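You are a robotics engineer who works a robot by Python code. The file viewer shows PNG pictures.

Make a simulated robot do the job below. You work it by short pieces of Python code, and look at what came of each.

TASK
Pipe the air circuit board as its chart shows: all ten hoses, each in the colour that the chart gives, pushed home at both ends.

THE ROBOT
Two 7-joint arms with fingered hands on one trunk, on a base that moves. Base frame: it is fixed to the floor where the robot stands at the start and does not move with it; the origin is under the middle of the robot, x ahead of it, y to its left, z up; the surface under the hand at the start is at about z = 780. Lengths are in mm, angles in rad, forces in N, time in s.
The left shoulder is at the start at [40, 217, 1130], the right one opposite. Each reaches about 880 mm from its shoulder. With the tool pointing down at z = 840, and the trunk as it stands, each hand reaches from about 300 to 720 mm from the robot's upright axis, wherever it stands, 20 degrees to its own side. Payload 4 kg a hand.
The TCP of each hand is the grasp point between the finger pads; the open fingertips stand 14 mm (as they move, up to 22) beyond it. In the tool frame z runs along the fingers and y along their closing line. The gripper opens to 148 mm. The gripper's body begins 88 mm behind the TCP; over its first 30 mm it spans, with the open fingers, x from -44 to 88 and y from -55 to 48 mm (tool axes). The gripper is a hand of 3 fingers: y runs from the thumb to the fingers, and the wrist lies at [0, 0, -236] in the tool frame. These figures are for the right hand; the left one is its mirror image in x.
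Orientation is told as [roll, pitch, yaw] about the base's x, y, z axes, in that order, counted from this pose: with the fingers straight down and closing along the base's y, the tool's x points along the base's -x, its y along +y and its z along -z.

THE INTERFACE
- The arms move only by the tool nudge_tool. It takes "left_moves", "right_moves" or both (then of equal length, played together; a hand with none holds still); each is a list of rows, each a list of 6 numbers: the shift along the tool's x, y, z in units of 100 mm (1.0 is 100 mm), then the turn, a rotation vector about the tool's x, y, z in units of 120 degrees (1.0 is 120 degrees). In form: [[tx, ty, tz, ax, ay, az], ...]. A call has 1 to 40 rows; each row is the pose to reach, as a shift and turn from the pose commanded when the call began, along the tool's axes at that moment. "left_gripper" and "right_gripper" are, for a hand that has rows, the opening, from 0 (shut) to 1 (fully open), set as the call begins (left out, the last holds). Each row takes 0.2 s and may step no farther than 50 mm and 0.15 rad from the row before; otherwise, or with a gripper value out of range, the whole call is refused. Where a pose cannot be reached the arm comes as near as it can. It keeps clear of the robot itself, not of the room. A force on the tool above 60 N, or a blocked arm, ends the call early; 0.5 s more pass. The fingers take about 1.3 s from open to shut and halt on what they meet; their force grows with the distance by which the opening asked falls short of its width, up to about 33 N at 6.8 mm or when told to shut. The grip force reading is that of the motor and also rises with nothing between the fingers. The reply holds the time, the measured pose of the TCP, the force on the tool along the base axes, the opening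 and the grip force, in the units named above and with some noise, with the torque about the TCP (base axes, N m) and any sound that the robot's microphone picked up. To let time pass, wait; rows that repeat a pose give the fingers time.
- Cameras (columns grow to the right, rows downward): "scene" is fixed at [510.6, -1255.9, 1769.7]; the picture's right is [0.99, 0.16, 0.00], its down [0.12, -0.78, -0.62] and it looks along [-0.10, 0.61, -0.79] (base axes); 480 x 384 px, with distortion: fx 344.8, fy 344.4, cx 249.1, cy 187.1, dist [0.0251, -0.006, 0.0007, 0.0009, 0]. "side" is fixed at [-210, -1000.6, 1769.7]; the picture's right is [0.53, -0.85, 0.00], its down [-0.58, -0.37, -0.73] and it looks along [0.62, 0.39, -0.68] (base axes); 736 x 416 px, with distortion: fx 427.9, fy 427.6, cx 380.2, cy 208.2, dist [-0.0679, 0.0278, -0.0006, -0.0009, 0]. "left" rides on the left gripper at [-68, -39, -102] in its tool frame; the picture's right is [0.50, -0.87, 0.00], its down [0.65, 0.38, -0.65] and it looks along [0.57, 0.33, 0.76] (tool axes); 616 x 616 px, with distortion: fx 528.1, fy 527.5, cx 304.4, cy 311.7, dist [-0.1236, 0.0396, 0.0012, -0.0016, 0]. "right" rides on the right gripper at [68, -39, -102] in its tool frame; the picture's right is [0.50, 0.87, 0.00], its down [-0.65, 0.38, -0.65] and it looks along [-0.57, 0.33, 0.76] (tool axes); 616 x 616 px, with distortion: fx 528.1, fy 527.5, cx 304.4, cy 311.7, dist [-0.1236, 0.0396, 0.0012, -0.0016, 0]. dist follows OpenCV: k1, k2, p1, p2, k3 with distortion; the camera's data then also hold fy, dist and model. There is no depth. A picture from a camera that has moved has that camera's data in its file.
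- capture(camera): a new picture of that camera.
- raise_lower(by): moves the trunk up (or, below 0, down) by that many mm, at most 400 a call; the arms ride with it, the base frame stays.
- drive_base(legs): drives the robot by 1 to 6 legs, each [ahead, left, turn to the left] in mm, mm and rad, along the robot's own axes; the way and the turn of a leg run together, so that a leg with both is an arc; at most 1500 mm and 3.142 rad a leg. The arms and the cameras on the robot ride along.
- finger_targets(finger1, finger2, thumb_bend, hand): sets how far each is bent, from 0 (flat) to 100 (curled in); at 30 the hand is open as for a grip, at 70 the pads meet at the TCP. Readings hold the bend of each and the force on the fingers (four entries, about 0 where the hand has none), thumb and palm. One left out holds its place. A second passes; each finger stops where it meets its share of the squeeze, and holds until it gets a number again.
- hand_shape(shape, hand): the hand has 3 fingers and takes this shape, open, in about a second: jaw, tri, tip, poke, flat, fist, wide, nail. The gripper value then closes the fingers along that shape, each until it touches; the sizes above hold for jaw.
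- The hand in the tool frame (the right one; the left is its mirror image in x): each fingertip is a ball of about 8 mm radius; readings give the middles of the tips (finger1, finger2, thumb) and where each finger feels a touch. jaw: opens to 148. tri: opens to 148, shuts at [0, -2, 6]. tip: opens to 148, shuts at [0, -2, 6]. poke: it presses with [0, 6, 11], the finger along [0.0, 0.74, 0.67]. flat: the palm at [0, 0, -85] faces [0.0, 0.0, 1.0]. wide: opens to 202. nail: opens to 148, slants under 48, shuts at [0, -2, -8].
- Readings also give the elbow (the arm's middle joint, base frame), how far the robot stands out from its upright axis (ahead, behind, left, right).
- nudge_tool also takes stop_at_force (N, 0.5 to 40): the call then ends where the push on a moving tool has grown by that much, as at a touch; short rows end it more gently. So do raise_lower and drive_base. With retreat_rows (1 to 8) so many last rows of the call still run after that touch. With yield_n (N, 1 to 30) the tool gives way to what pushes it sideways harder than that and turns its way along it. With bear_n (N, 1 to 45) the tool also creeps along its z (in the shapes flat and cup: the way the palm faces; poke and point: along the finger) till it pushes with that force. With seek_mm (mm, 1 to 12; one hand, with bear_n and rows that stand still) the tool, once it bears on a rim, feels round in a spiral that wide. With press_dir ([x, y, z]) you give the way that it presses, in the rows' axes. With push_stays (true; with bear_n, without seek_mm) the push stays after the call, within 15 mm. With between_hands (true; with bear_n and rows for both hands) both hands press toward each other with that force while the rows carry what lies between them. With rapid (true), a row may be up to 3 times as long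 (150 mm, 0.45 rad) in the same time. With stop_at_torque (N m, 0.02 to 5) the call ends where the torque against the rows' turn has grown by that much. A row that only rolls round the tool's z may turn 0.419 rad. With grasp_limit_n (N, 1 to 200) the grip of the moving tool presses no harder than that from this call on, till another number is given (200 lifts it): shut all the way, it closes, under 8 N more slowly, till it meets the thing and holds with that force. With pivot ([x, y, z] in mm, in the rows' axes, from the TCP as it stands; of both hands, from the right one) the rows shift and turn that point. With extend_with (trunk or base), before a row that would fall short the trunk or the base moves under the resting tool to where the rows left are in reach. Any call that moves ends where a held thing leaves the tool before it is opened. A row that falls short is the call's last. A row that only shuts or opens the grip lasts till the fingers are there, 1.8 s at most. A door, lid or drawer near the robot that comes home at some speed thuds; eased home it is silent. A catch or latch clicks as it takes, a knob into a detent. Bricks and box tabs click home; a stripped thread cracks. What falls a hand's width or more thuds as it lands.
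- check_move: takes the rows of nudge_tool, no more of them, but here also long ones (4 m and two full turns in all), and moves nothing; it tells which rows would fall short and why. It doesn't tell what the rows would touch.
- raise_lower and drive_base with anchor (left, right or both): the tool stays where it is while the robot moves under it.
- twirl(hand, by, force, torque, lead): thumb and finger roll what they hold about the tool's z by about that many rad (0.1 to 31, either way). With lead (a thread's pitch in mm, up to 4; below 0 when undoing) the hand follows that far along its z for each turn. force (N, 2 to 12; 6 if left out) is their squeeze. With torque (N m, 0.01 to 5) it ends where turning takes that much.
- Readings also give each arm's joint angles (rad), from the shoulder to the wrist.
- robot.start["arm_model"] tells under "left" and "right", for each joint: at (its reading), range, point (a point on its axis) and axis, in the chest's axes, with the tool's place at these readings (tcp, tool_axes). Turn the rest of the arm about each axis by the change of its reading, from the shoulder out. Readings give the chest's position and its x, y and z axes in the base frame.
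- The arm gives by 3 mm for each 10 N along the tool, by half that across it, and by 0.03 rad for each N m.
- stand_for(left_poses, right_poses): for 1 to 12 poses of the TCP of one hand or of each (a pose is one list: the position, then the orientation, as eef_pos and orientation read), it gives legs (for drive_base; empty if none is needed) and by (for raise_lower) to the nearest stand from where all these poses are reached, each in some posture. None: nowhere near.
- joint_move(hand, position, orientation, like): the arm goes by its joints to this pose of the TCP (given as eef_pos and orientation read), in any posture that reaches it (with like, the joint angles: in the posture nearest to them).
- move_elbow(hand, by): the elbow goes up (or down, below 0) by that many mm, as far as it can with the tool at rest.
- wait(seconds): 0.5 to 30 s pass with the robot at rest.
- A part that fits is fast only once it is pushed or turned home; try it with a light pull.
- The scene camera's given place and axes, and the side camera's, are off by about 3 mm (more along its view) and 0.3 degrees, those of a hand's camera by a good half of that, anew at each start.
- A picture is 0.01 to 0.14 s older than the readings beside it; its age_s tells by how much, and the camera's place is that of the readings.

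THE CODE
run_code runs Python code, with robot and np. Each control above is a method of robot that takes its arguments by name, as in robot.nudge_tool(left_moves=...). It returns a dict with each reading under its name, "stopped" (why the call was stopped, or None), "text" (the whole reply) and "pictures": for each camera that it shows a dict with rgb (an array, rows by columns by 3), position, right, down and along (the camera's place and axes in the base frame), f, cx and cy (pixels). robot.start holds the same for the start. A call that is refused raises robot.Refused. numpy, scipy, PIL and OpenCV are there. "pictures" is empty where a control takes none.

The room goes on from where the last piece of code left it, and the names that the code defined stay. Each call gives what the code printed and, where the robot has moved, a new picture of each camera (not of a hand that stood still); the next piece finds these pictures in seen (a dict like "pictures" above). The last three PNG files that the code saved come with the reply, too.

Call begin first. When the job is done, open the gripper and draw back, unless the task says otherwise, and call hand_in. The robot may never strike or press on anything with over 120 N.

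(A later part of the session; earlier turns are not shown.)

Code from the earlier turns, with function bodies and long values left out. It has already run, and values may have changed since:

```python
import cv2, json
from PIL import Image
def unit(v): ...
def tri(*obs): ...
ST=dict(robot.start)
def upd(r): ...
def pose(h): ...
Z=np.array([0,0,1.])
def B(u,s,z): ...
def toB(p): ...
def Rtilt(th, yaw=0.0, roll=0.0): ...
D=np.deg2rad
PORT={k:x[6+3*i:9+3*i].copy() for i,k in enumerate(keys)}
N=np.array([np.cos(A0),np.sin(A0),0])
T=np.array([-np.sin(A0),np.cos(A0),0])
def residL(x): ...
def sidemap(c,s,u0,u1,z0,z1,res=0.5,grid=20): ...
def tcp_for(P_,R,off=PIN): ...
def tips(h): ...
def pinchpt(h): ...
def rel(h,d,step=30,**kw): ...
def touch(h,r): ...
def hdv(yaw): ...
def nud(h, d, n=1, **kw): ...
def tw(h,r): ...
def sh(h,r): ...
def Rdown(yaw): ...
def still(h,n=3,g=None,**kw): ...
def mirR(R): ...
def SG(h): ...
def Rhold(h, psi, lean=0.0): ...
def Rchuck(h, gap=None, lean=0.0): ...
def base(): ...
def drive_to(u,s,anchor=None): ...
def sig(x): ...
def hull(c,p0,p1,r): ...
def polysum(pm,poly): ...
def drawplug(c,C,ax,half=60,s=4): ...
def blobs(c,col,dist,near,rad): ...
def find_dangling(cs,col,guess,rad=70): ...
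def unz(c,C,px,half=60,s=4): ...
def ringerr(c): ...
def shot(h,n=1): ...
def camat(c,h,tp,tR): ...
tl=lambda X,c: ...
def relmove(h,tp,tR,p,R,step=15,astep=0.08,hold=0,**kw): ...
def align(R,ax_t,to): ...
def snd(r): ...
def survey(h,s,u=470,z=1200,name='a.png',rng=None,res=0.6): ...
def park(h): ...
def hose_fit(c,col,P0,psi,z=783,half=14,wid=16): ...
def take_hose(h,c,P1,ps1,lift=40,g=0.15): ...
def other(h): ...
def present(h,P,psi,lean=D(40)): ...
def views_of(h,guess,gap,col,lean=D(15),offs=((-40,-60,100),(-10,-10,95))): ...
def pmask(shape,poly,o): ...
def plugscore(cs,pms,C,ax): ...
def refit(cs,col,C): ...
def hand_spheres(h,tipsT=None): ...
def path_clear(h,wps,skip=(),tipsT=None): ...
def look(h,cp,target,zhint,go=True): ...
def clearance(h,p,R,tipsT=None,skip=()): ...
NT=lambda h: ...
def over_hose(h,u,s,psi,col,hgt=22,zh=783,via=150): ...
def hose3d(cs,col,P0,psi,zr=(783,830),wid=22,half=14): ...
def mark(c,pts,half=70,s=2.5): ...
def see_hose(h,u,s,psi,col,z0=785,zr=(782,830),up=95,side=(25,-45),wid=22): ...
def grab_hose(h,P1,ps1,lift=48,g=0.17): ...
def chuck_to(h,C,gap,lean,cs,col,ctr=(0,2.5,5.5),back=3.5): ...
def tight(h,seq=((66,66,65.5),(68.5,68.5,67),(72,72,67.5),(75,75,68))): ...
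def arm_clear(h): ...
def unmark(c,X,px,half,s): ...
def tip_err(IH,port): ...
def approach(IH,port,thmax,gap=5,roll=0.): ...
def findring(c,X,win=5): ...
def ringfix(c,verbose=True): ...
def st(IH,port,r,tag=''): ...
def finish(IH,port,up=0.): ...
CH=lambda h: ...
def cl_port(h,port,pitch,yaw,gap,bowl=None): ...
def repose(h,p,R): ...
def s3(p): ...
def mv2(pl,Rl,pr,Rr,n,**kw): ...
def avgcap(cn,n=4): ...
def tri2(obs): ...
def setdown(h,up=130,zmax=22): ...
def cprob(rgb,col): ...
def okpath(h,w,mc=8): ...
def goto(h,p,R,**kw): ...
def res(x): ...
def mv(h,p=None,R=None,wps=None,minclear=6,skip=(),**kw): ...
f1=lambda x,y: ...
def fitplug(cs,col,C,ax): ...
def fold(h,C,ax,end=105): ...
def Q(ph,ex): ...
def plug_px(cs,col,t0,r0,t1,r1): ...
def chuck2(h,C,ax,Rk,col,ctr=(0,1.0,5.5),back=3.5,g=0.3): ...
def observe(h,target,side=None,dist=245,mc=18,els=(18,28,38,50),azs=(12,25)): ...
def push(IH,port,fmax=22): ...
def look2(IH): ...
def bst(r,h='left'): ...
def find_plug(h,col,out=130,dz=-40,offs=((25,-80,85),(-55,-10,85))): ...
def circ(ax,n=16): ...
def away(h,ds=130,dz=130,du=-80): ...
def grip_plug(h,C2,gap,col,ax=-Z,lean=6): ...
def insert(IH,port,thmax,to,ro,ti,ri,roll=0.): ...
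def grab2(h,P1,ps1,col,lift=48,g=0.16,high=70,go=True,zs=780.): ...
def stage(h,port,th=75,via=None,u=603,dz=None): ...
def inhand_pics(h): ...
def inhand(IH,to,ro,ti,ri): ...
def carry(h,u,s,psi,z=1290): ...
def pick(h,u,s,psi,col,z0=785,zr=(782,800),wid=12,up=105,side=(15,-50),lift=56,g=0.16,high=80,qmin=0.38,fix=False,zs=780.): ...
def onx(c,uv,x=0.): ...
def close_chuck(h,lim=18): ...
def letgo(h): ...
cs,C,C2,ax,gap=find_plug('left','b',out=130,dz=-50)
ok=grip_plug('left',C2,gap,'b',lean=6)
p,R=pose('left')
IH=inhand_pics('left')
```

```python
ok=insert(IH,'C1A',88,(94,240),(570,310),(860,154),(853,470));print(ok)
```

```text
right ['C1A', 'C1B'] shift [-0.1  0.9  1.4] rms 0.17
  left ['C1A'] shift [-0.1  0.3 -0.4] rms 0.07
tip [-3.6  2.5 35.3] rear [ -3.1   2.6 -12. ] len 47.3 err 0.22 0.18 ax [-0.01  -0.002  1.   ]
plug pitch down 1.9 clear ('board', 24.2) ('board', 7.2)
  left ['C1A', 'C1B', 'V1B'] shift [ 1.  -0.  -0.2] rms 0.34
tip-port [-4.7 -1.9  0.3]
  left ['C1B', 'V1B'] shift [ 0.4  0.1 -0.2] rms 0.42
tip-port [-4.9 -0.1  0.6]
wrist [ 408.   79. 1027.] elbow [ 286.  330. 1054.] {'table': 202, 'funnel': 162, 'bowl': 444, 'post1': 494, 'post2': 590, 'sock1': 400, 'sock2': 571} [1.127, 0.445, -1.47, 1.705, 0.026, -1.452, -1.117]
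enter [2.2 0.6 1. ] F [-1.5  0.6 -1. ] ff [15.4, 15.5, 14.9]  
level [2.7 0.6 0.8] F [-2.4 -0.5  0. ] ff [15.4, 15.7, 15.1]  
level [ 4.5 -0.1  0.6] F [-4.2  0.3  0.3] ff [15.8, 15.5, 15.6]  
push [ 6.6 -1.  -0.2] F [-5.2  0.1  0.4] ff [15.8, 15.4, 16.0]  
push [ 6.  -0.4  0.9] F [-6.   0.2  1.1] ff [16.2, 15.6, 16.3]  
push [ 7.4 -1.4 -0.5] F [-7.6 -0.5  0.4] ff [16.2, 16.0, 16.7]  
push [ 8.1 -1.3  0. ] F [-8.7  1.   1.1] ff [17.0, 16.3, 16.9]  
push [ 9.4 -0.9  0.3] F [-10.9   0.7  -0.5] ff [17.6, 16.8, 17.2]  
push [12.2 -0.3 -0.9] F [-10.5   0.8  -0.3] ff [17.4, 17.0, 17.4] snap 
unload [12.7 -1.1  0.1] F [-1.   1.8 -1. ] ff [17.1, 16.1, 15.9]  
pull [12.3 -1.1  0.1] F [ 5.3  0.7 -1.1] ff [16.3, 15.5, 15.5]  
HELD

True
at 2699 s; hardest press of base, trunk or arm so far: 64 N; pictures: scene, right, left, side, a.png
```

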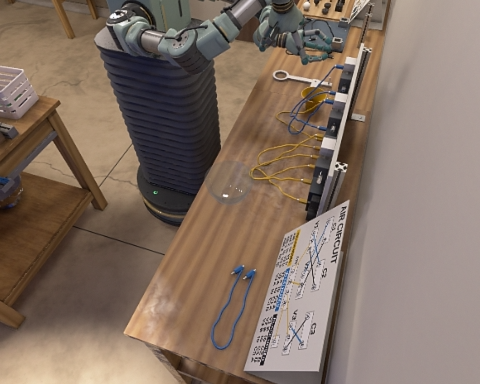

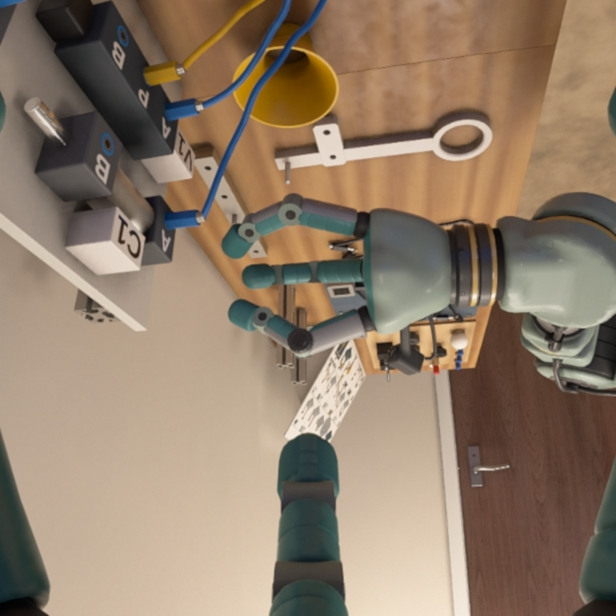

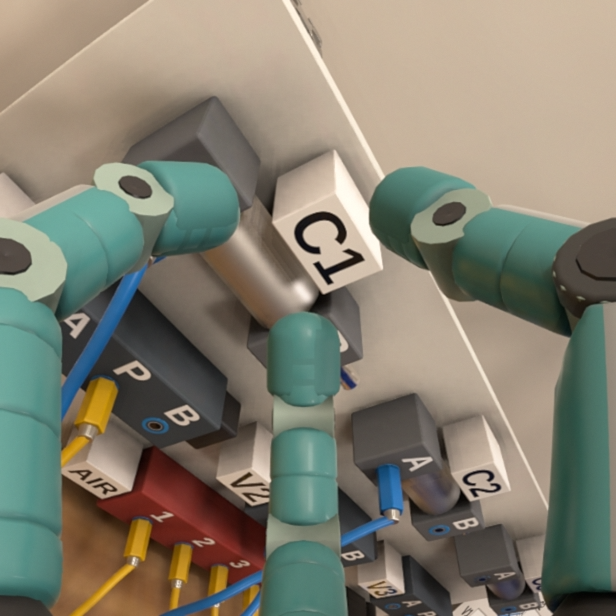

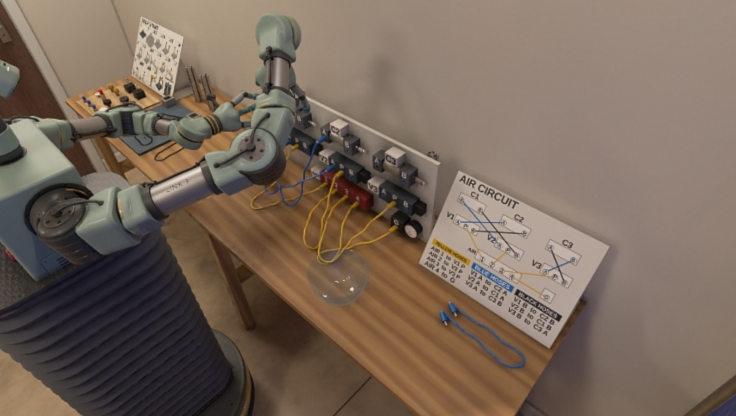

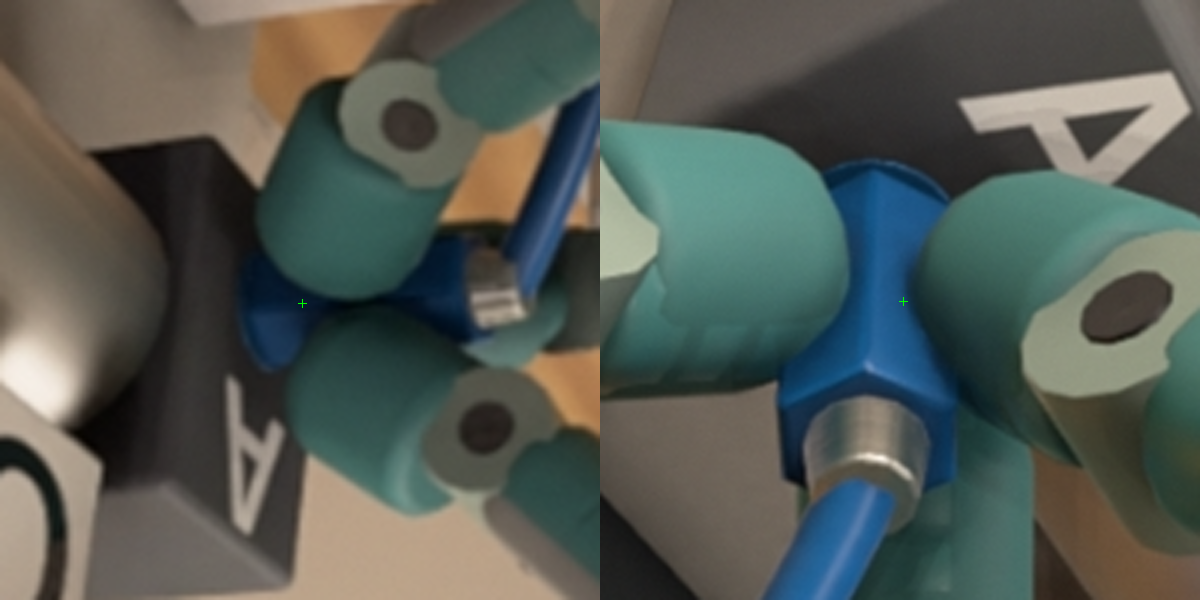

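```python
p,R=pose('left');mv('left',p-70*N+20*Z,R)
goto('left',B(420,230,1130),Rhold('left',D(-30),D(10)))
goto('right',B(430,-200,1140),Rhold('right',D(40),D(20)))
c=survey('right',-60,u=470,z=1230,rng=(-400,200),res=0.6,name='b.png')
goto('right',B(400,-250,1140),Rhold('right',D(40),D(20)))
drive_to(-62,480)
c=survey('left',680,u=470,z=1250,rng=(400,980),res=0.6)
```

```text
base (array([-62.758, 487.339]), np.float64(0.012545802772877201)) None
at 2731 s; hardest press of base, trunk or arm so far: 64 N; pictures: scene, right, left, side, b.png, a.png
```

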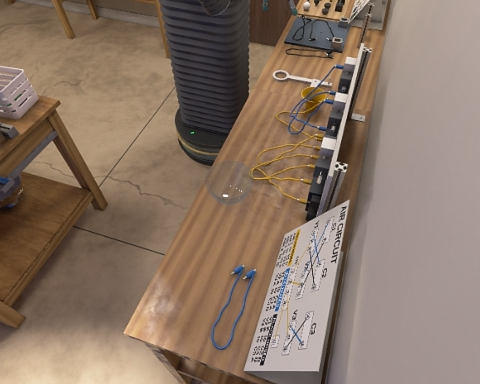

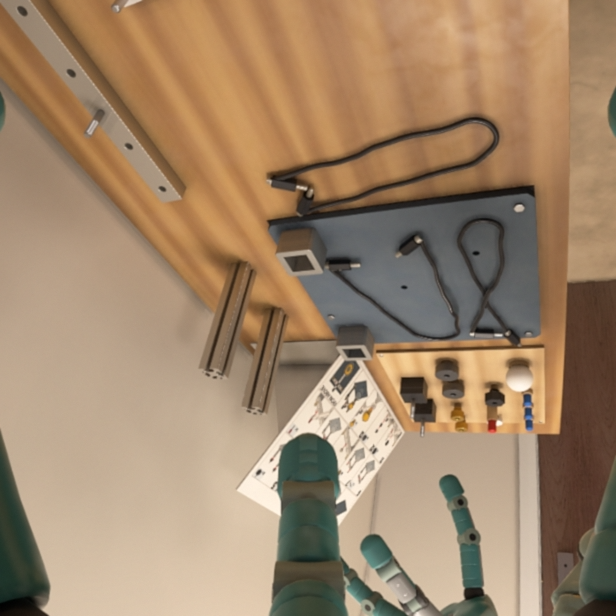

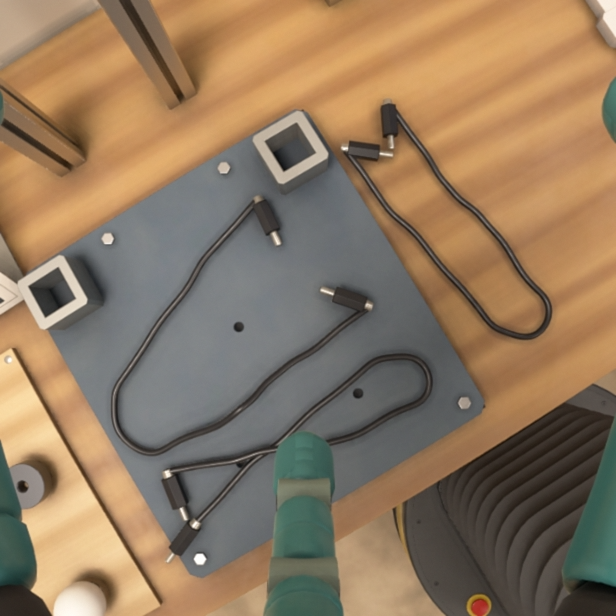

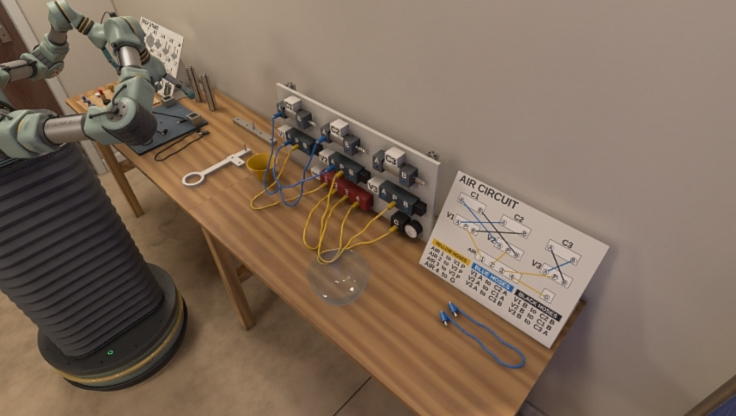

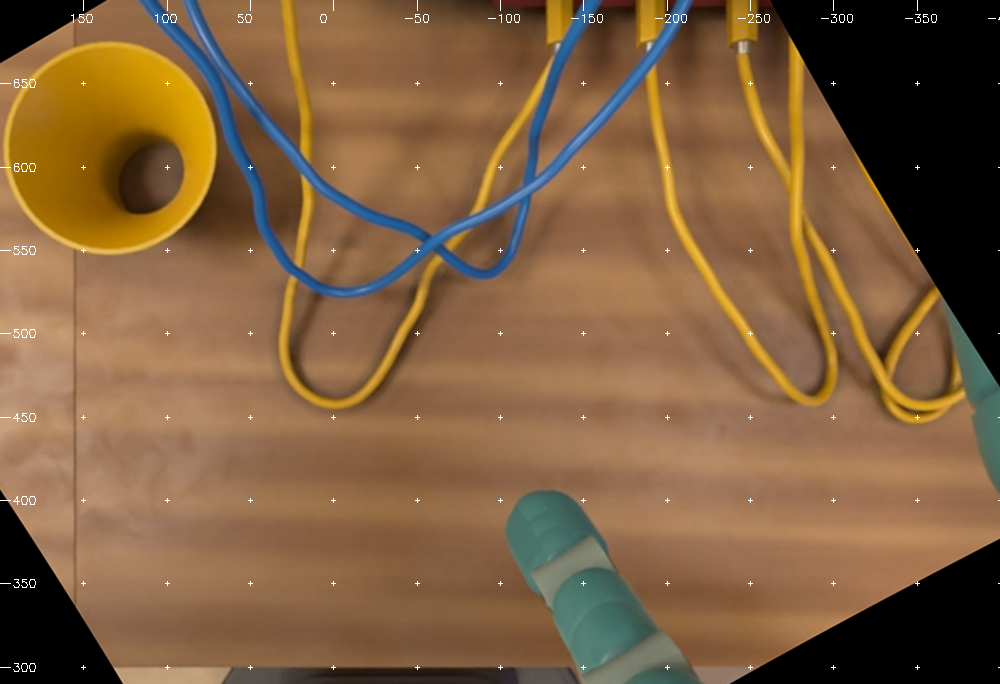

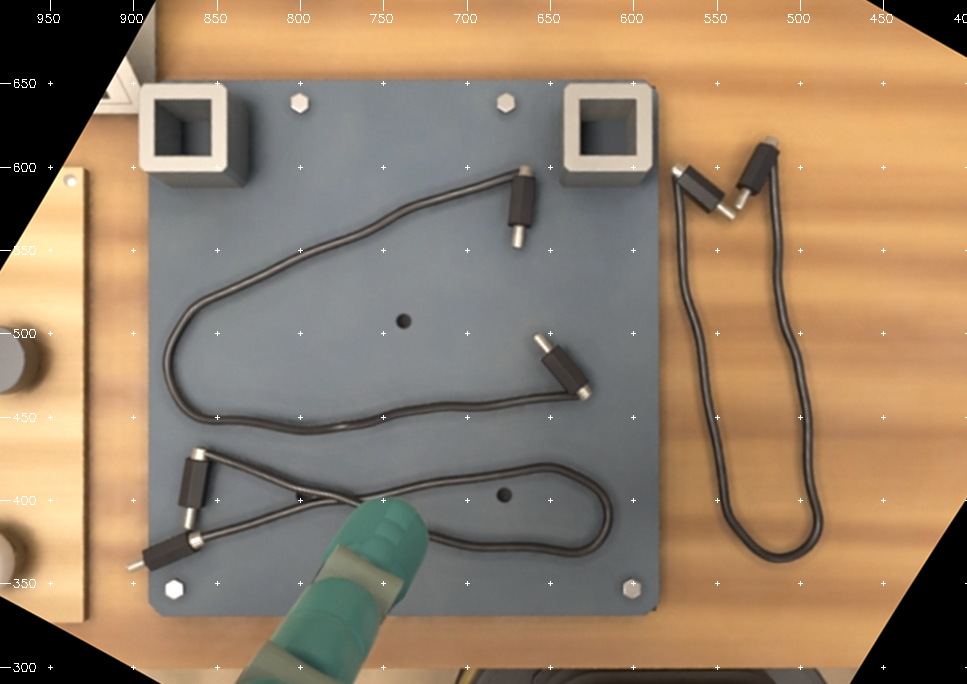

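```python
goto('left',B(400,830,1140),Rhold('left',D(-40),D(15)))
ok=pick('right',472,499,11,'k',wid=10,up=115,lift=56);print(ok);arm_clear('right')
```

```text
hose [471.9 499.4 782. ] psi 10 pitch 1 q 0.41
fine [-0.1  0.4 -0. ] 0.45 
shut w 2.8 [73.0, 74.0, 62.0] z 780.5
lifted w 2.6 [73.0, 74.0, 62.0] None [] HELD
True
wrist [ 471.  503. 1071.] elbow [ 335.  257. 1111.] {'table': 246, 'funnel': 290, 'bowl': 635, 'post1': 260, 'post2': 354, 'sock1': 233, 'sock2': 375} [1.353, 0.126, -1.602, 1.281, 1.915, -1.745, -0.028]
at 2758 s; hardest press of base, trunk or arm so far: 64 N; pictures: scene, right, left, side, a.png, b.png
```

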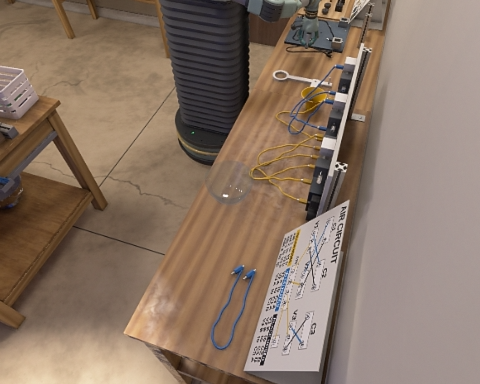

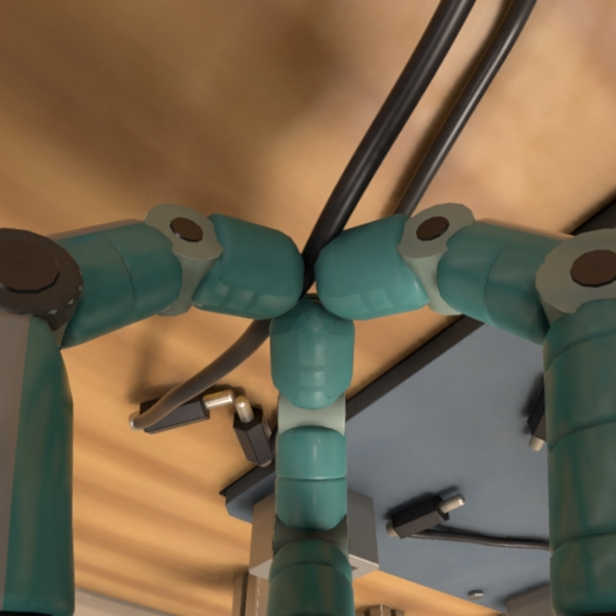

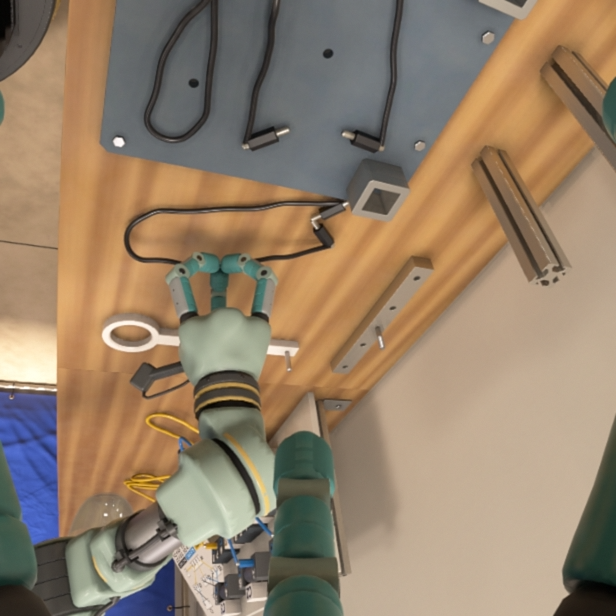

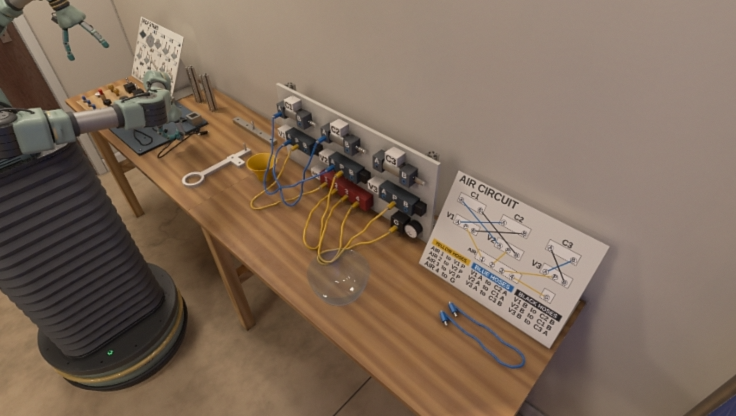

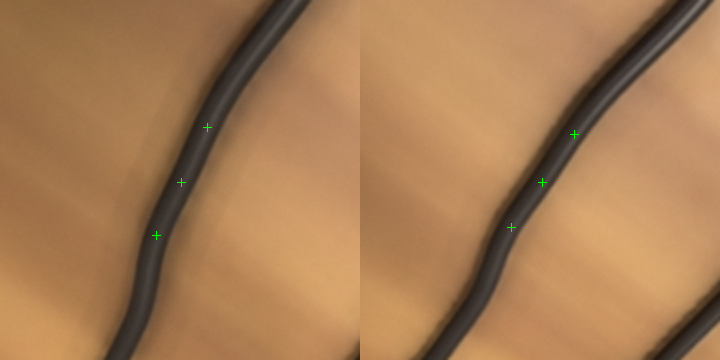

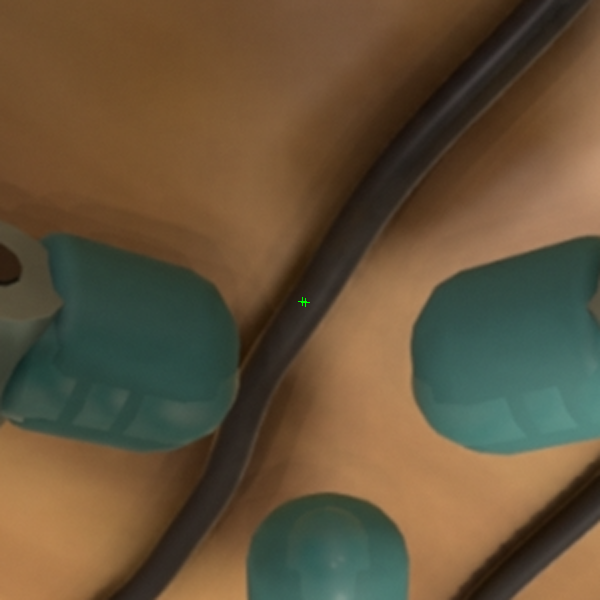

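```python
carry('right',440,480,50,z=1290)
mv('left',B(400,900,1250),Rchuck('left',D(-100),D(15))) if okpath('left',[(B(400,900,1250),Rchuck('left',D(-100),D(15)))]) else print('left stays')
drive_to(-62,-110)
print(toB(pose('left')[0]),toB(pose('right')[0]))
mv('left',B(400,390,1250),Rchuck('left',D(-100),D(15)))
w=[(B(400,110,1290),Rhold('right',D(85),D(35)))]
mv('right',wps=w,step=15,astep=0.06)
upd(robot.wait(seconds=1))
```

```text
carry [ 441.  480. 1290.] [23.5, 490.6, 1325.2] [73.0, 74.0, 62.0]
base (array([ -66.161, -113.133]), np.float64(0.004545802772877194)) None
[ 396.31   299.037 1249.8  ] [ 439.493 -121.321 1289.7  ]
at 2780 s; hardest press of base, trunk or arm so far: 64 N; pictures: scene, right, left, side
```

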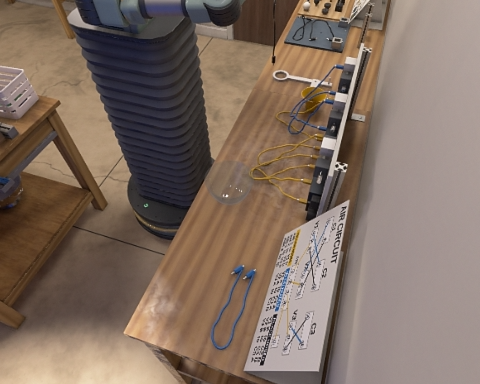

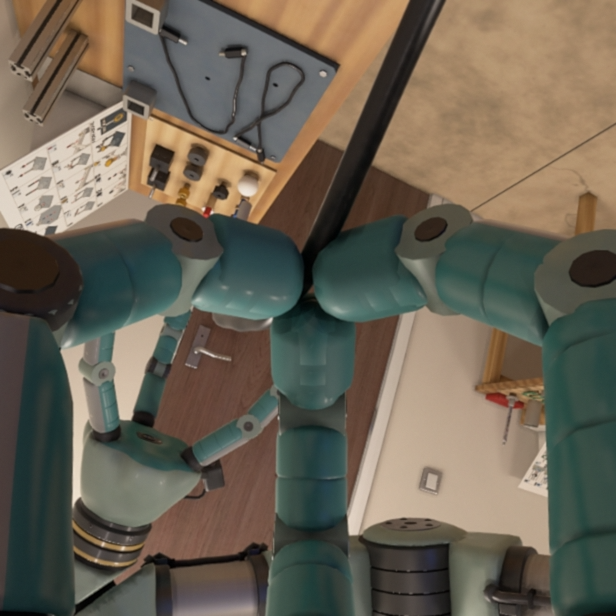

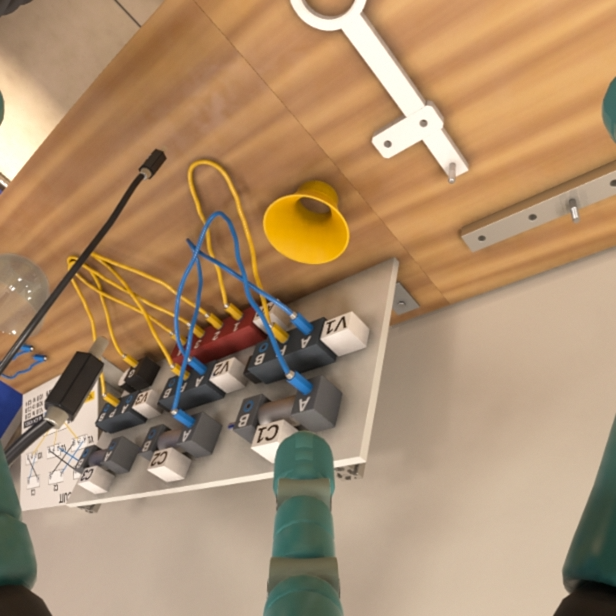

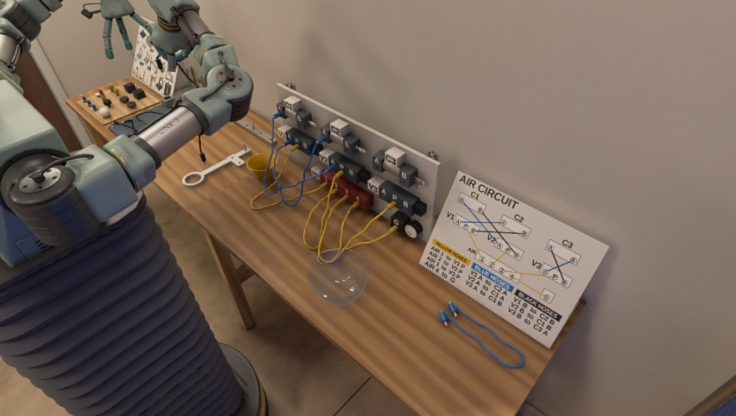

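```python
X,e=tri((seen['side'],(204,163)),(shot('left'),(160,153)));print(toB(X),e)
upd(robot.raise_lower(by=float(1200-ST['chest position'][2])))
Xb=toB(X);du=np.clip(385-Xb[0],-40,40)
mv('right',B(400+du,120,1290-(Xb[2]-790)),Rhold('right',D(85),D(35)),step=12)
mv('left',B(430,310,1110),Rchuck('left',D(-100),D(15)))
present('right',B(420,-70,990),D(85))
upd(robot.wait(seconds=1))
cs,C,C2,ax,gap=find_plug('left','k',out=130,dz=-45)
```

```text
[395.229 119.607 950.353] [3.12, 3.12]
no candidate [[], []]
plug [430.4  61.5 944.8] q 0
free fit [432.7  50.3 952.9] [ 0.231 -0.424 -0.876] 0.13 gap -96 out 119
at 2798 s; hardest press of base, trunk or arm so far: 64 N; pictures: scene, right, left, side, a.png
```

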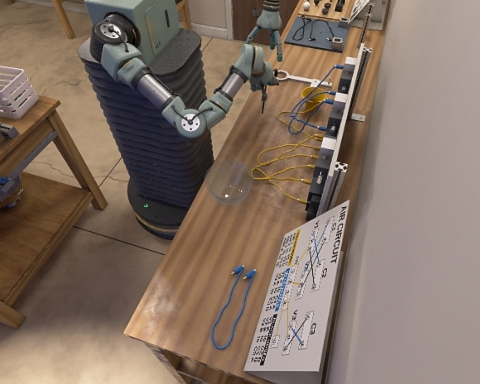

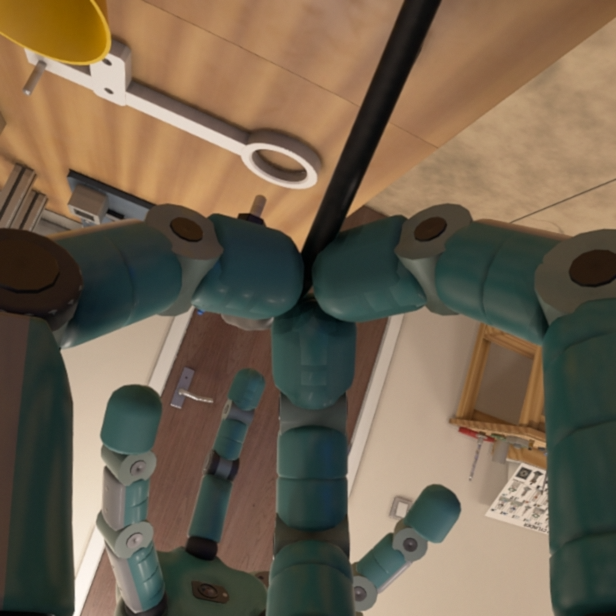

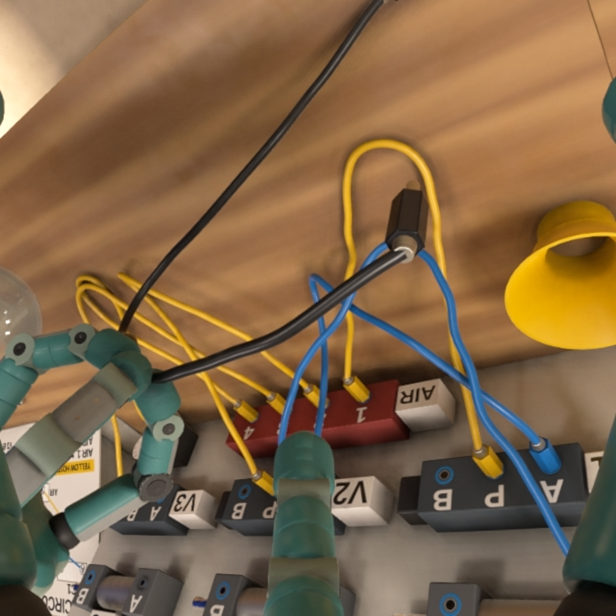

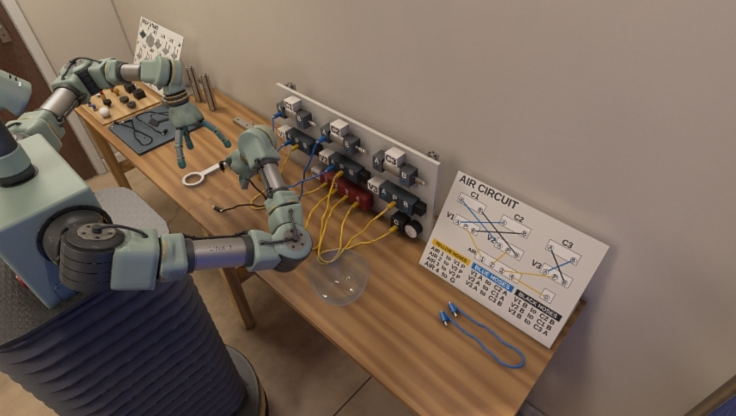

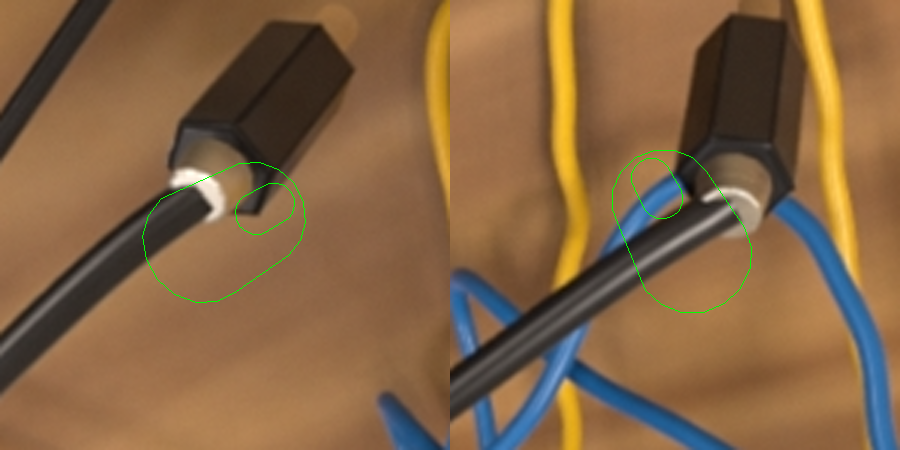

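```python
im=cs[1]['rgb']
print([tuple(im[y,x]) for x,y in [(398,215),(410,215),(421,220),(380,200),(405,245),(300,325)]])
_cprob=cprob
def cprob(rgb,col):
    if col!='kd': return _cprob(rgb,col)
    f=cv2.GaussianBlur(rgb.astype(np.float32),(0,0),0.7);R,G,Bl=f[...,0]+1,f[...,1]+1,f[...,2]+1
    return sig((102-R)/7)*sig((1.3-Bl/R)*10)*sig((1.15-G/R)*15)
po,Ro=pose('right');guess=po+130*unit(Ro[:,2]*[1,1,0])-45*Z
def refind(h,cs,col,guess):
    po,_=pose(other(h))
    C,q=find_dangling(cs,col,guess);print(toB(C),q)
    C2,ax,q=fitplug(cs,col,C,-Z)
    d=(po-C2)*[1,1,0];gap=np.arctan2(d@T,d@N)
    print('free fit',toB(C2).round(1),toB(ax),round(q,2),'gap',round(np.rad2deg(gap)),'out',round(np.linalg.norm(d)))
    Image.fromarray(np.hstack([drawplug(c,C2,ax,75,3) for c in cs])).save('a.png')
    return C2,ax,gap
Image.fromarray(np.hstack([(cprob(c['rgb'],'kd')*255).astype(np.uint8) for c in cs])).save('b.png')
C2,ax,gap=refind('left',cs,'kd',guess)
```

```text
[(np.uint8(38), np.uint8(26), np.uint8(17)), (np.uint8(55), np.uint8(43), np.uint8(31)), (np.uint8(79), np.uint8(57), np.uint8(39)), (np.uint8(165), np.uint8(117), np.uint8(78)), (np.uint8(128), np.uint8(106), np.uint8(79)), (np.uint8(65), np.uint8(60), np.uint8(57))]
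[423.695  64.211 947.005] 0.8455952613419482
free fit [423.7  64.2 947. ] [ 0.015 -0.032 -0.999] 0.85 gap -92 out 132
at 2798 s; hardest press of base, trunk or arm so far: 64 N; pictures: b.png, a.png
```

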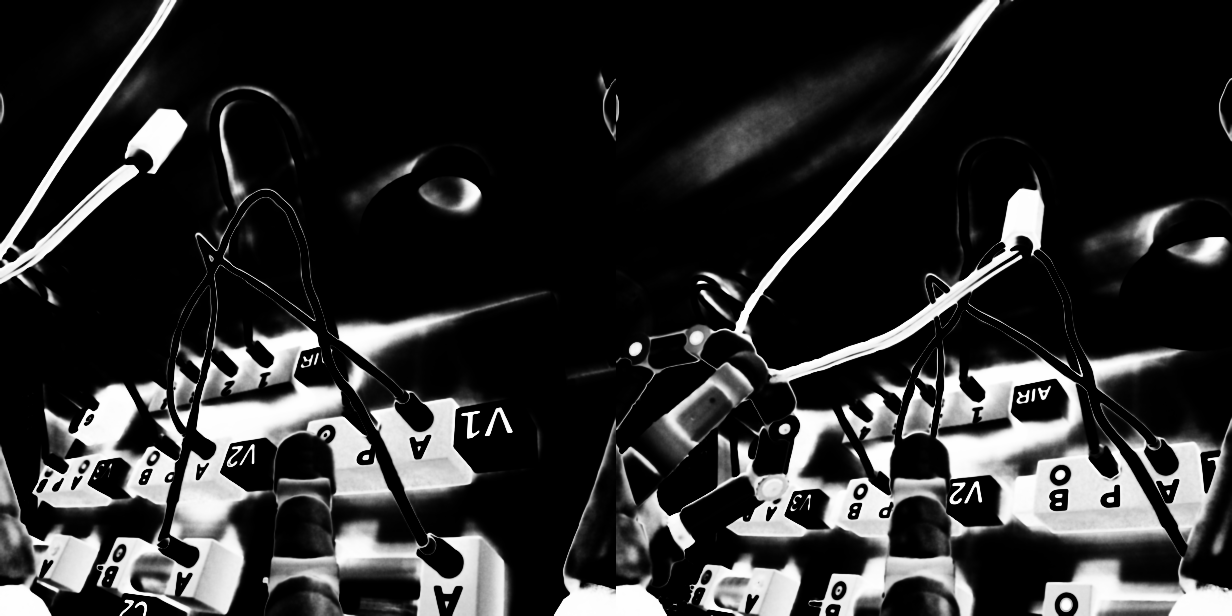

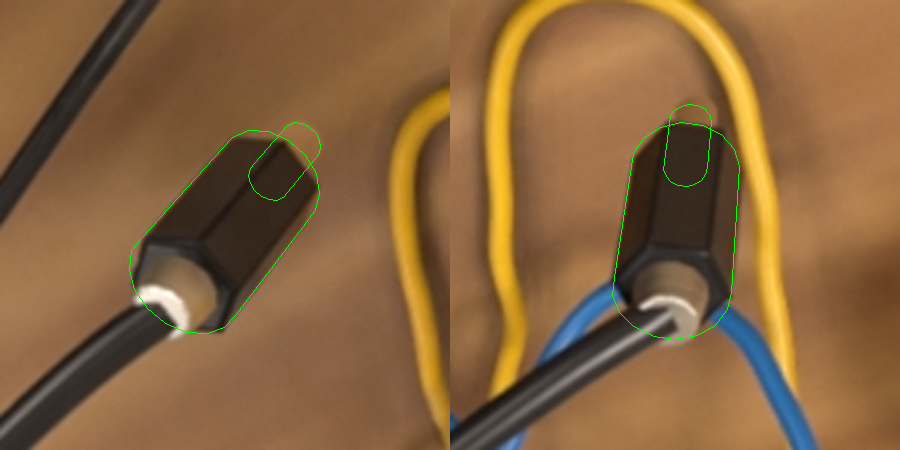

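```python
ok=grip_plug('left',C2,gap,'kd',lean=6);print(ok)
assert ok
mv('right',B(420,-330,1120),Rhold('right',D(85),D(20)))
def stage2(h,s,u=525,z=1010,th=78):
    p,R=pose(h);P=toB(p)
    mv(h,B(min(u-45,max(P[0],460)),(P[1]+s)/2,max(P[2],z)),R,step=15)
    mv(h,B(u-35,s,z+20),Rtilt(D(12)),step=15,astep=0.07)
    mv(h,B(u-15,s,z+10),Rtilt(D(45)),step=15,astep=0.07)
    mv(h,B(u,s,z),Rtilt(D(th)),step=15,astep=0.06);arm_clear(h)
stage2('left',-40)
observe('right',pose('left')[0]+10*N,els=(24,34,45))
IH=inhand_pics('left')
```

```text
near shift [0.9 0.8] 0.8
4 [3.7, 4.0, 0.0, 0.1, 3.1, 0.0] 11.3
[15.4, 14.9, 0.0, 0.1, 14.8, 0.0] [[-11.5, 6.3, 4.4], [10.1, 4.9, 5.3], [-0.4, -10.7, 5.0]] 10.7
held 10.6 [14.6, 16.8, 0.1, 0.0, 15.7, 0.1]
True
wrist [ 294.  -40. 1057.] elbow [ 283.  243. 1065.] {'table': 230, 'funnel': 264, 'bowl': 362, 'post1': 555, 'post2': 659, 'sock1': 461, 'sock2': 646} [1.189, 0.463, -1.587, 2.133, 0.496, -2.042, -0.887]
observer el 24 az 12 [ 513. -148. 1049.]
wrist [ 492. -245. 1263.] elbow [ 320. -452. 1178.] {'table': 344, 'funnel': 458, 'bowl': 251, 'post1': 930, 'post2': 1061, 'sock1': 891, 'sock2': 1111} [1.501, 0.417, -1.197, 1.452, 2.159, -1.796, -0.822]
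at 2832 s; hardest press of base, trunk or arm so far: 64 N; pictures: scene, right, left, side, c.png, b.png, a.png
```

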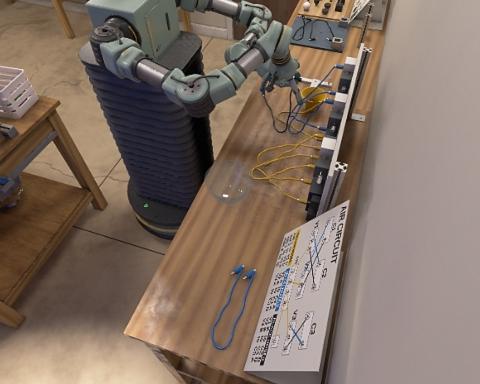

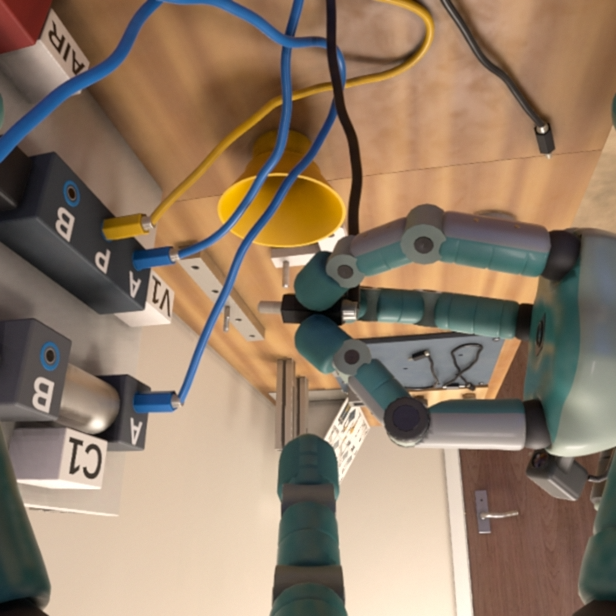

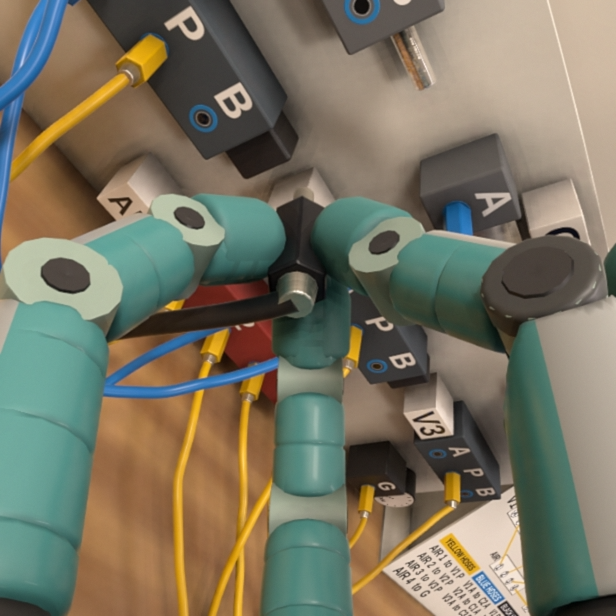

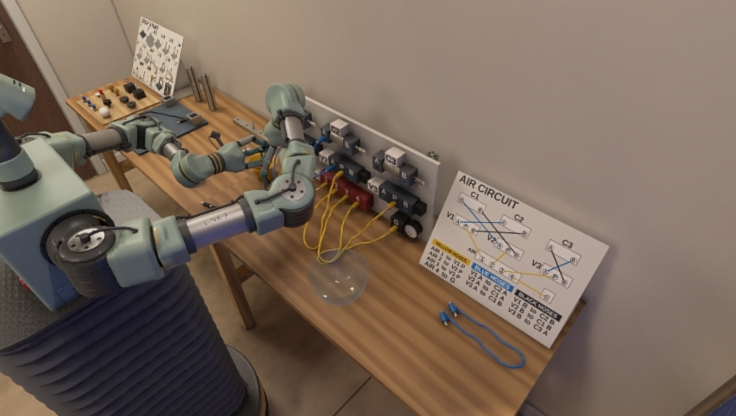

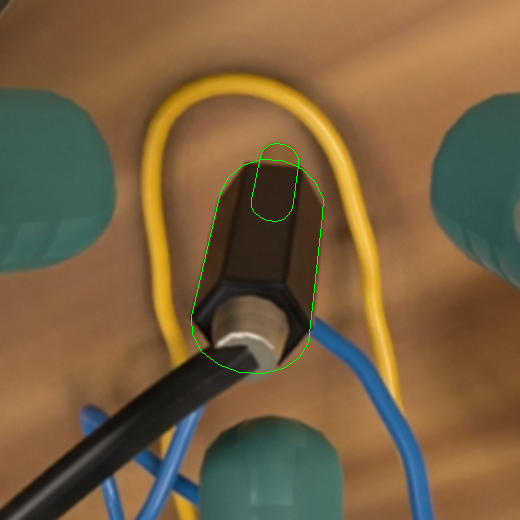

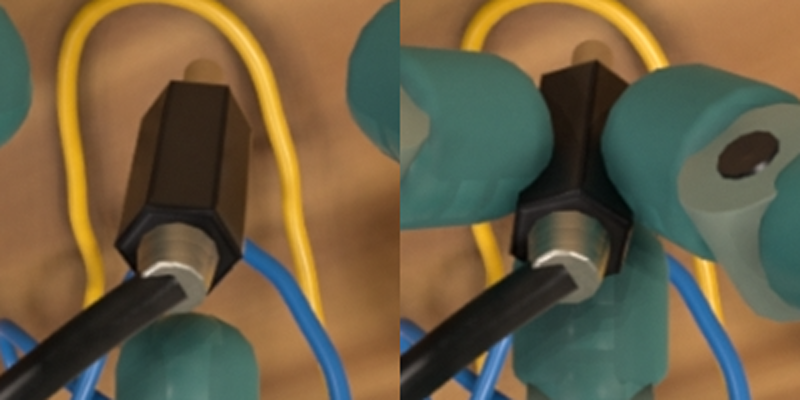

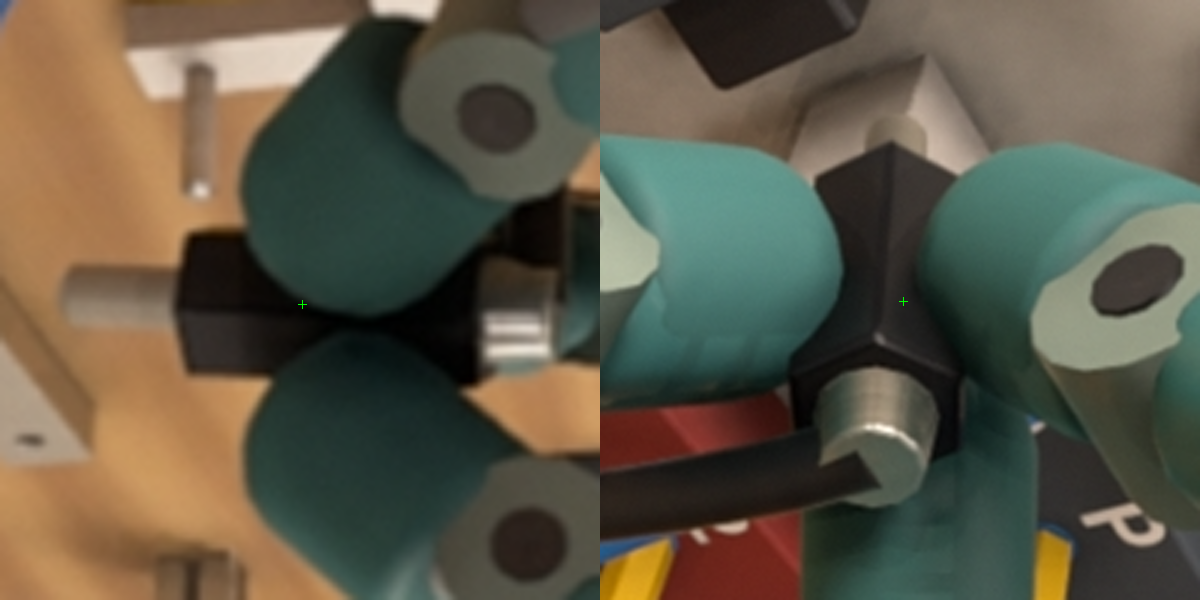

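```python
def goin(IH,port,th=78,u=603):
    h=IH['h'];P=toB(PORT[port]);z=P[2]+82*np.cos(D(th))+4
    p,R=pose(h);Q=toB(p)
    mv(h,wps=[(B((Q[0]+u)/2-15,P[1],(Q[2]+3*z)/4+5),Rtilt(D(th))),(B(u,P[1],z),Rtilt(D(th)))],step=10,astep=0.06)
    upd(robot.wait(seconds=0.5));IH['cif']=ringfix(shot(h));print(toB(ST[h+'_ft_force']))
inhand(IH,(65,295),(555,312),(895,139),(873,464))
away('right',ds=60,dz=70,du=-30)
goin(IH,'V1B')
approach(IH,'V1B',D(86))
```

```text
right ['C1B', 'V1B'] shift [0.2 0.  0.3] rms 0.13
  left ['V1B', 'V2B'] shift [ 0.1 -0.4  0.1] rms 0.12
tip [-2.8 -0.9 36.5] rear [ -1.7   1.8 -10.4] len 47.0 err 0.14 0.34 ax [-0.024 -0.058  0.998]
  left ['V1B', 'V2B'] shift [ 0.8 -0.2 -1.2] rms 0.27
[-0.33   0.756 -0.2  ]
plug pitch down 0.6 clear ('plugs', 18.7) ('board', 8.6)
no rings
tip-port [-4.   1.  -0.1]
  left ['V1B'] shift [-0.4 -0.4 -0.6] rms 0.08
tip-port [-6.2 -0.4 -0.3]
wrist [407. -31. 935.] elbow [ 300.  201. 1053.] {'table': 110, 'funnel': 138, 'bowl': 315, 'post1': 573, 'post2': 683, 'sock1': 476, 'sock2': 671} [1.187, 0.344, -1.819, 1.485, 0.002, -1.456, -0.761]
at 2841 s; hardest press of base, trunk or arm so far: 64 N; pictures: scene, right, left, side, a.png
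```

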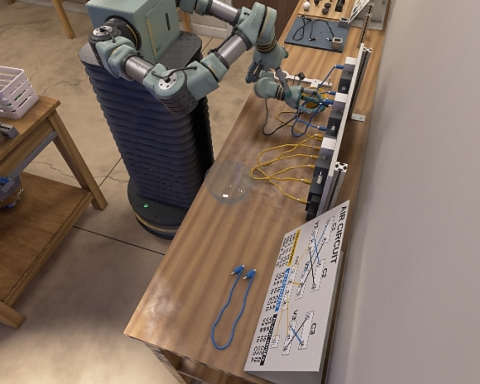

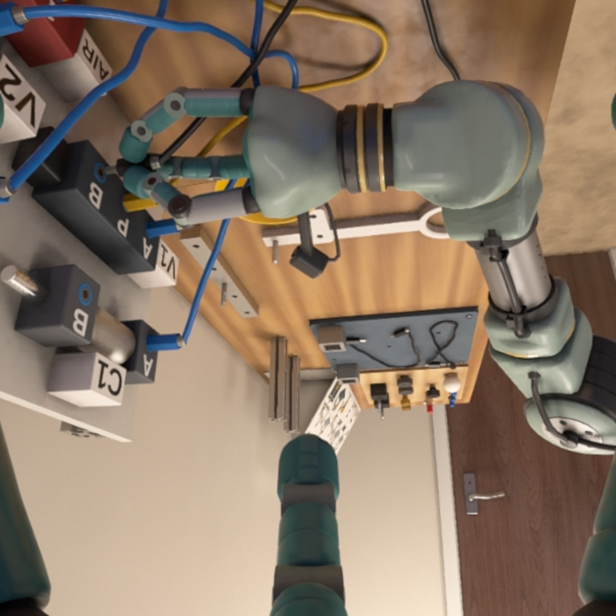

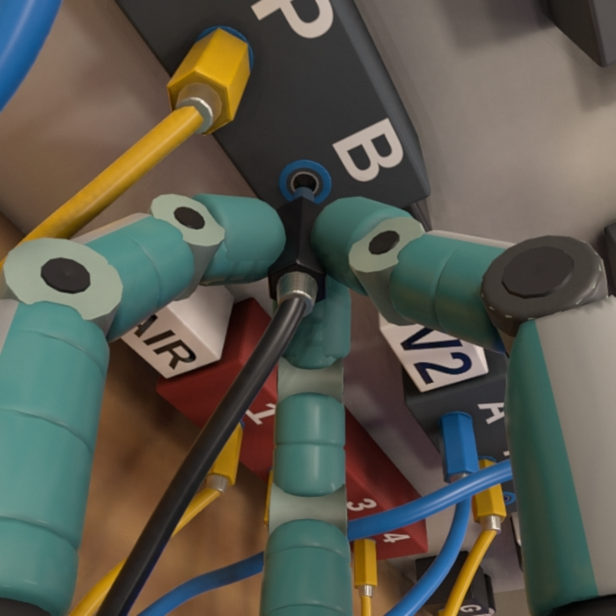

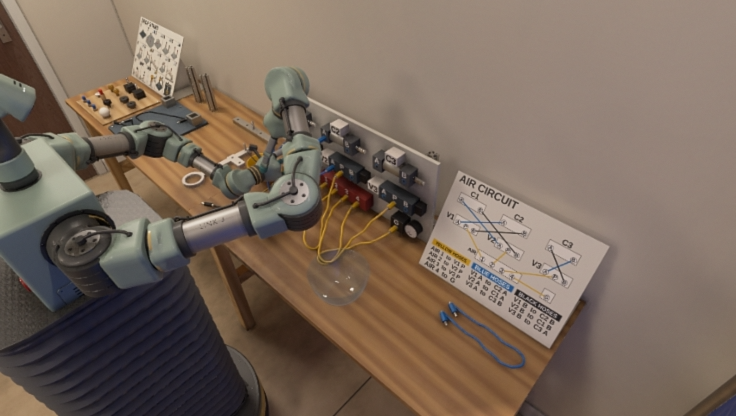

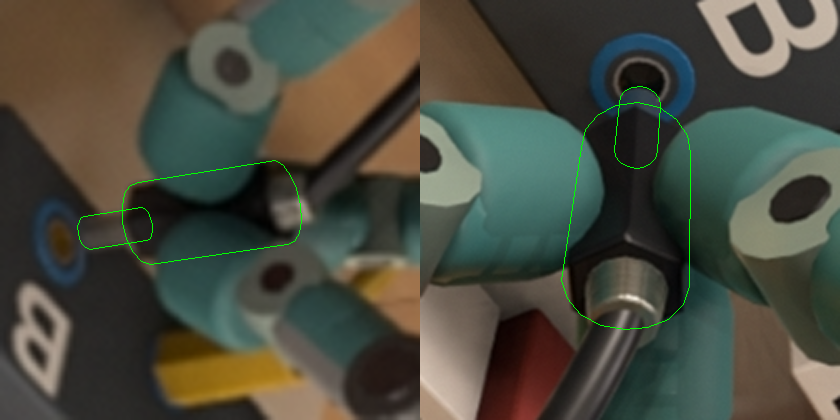

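```python
ok=push(IH,'V1B');look2(IH);print(ok)
if ok: print(finish(IH,'V1B'))
```

```text
enter [ 2.5  1.3 -1. ] F [-1.6  0.4  0.5] ff [15.2, 16.5, 16.2]  
push [ 4.8 -0.4  0.2] F [-3.8  0.1  0.4] ff [15.9, 16.8, 16.7]  
push [ 6.2 -0.8 -0.1] F [-3.9 -0.3 -0.3] ff [16.0, 16.9, 16.6]  
push [ 8.4 -0.2 -0.4] F [-4.9  0.5  0.3] ff [16.4, 17.4, 16.7]  
push [ 8.3 -0.8 -0.7] F [-7.8  1.3  0. ] ff [17.1, 17.6, 17.8]  
push [8.5 0.9 1.2] F [-9.4  1.4  0.2] ff [17.3, 18.3, 18.2]  
push [9.  0.7 0.9] F [-12.8   1.4   1.3] ff [18.0, 18.4, 19.4]  
push [13.2  0.5 -0.3] F [-10.9   1.    0.7] ff [18.0, 18.5, 18.9] snap 
True
unload [13.3 -0.3  1.2] F [ 3.1  1.8 -1.6] ff [16.7, 17.3, 17.0]  
pull [13.1 -0.2  1.4] F [ 4.1  2.7 -0.4] ff [15.9, 16.8, 16.3]  
HELD

True
at 2854 s; hardest press of base, trunk or arm so far: 64 N; pictures: scene, left, side, a.png
```

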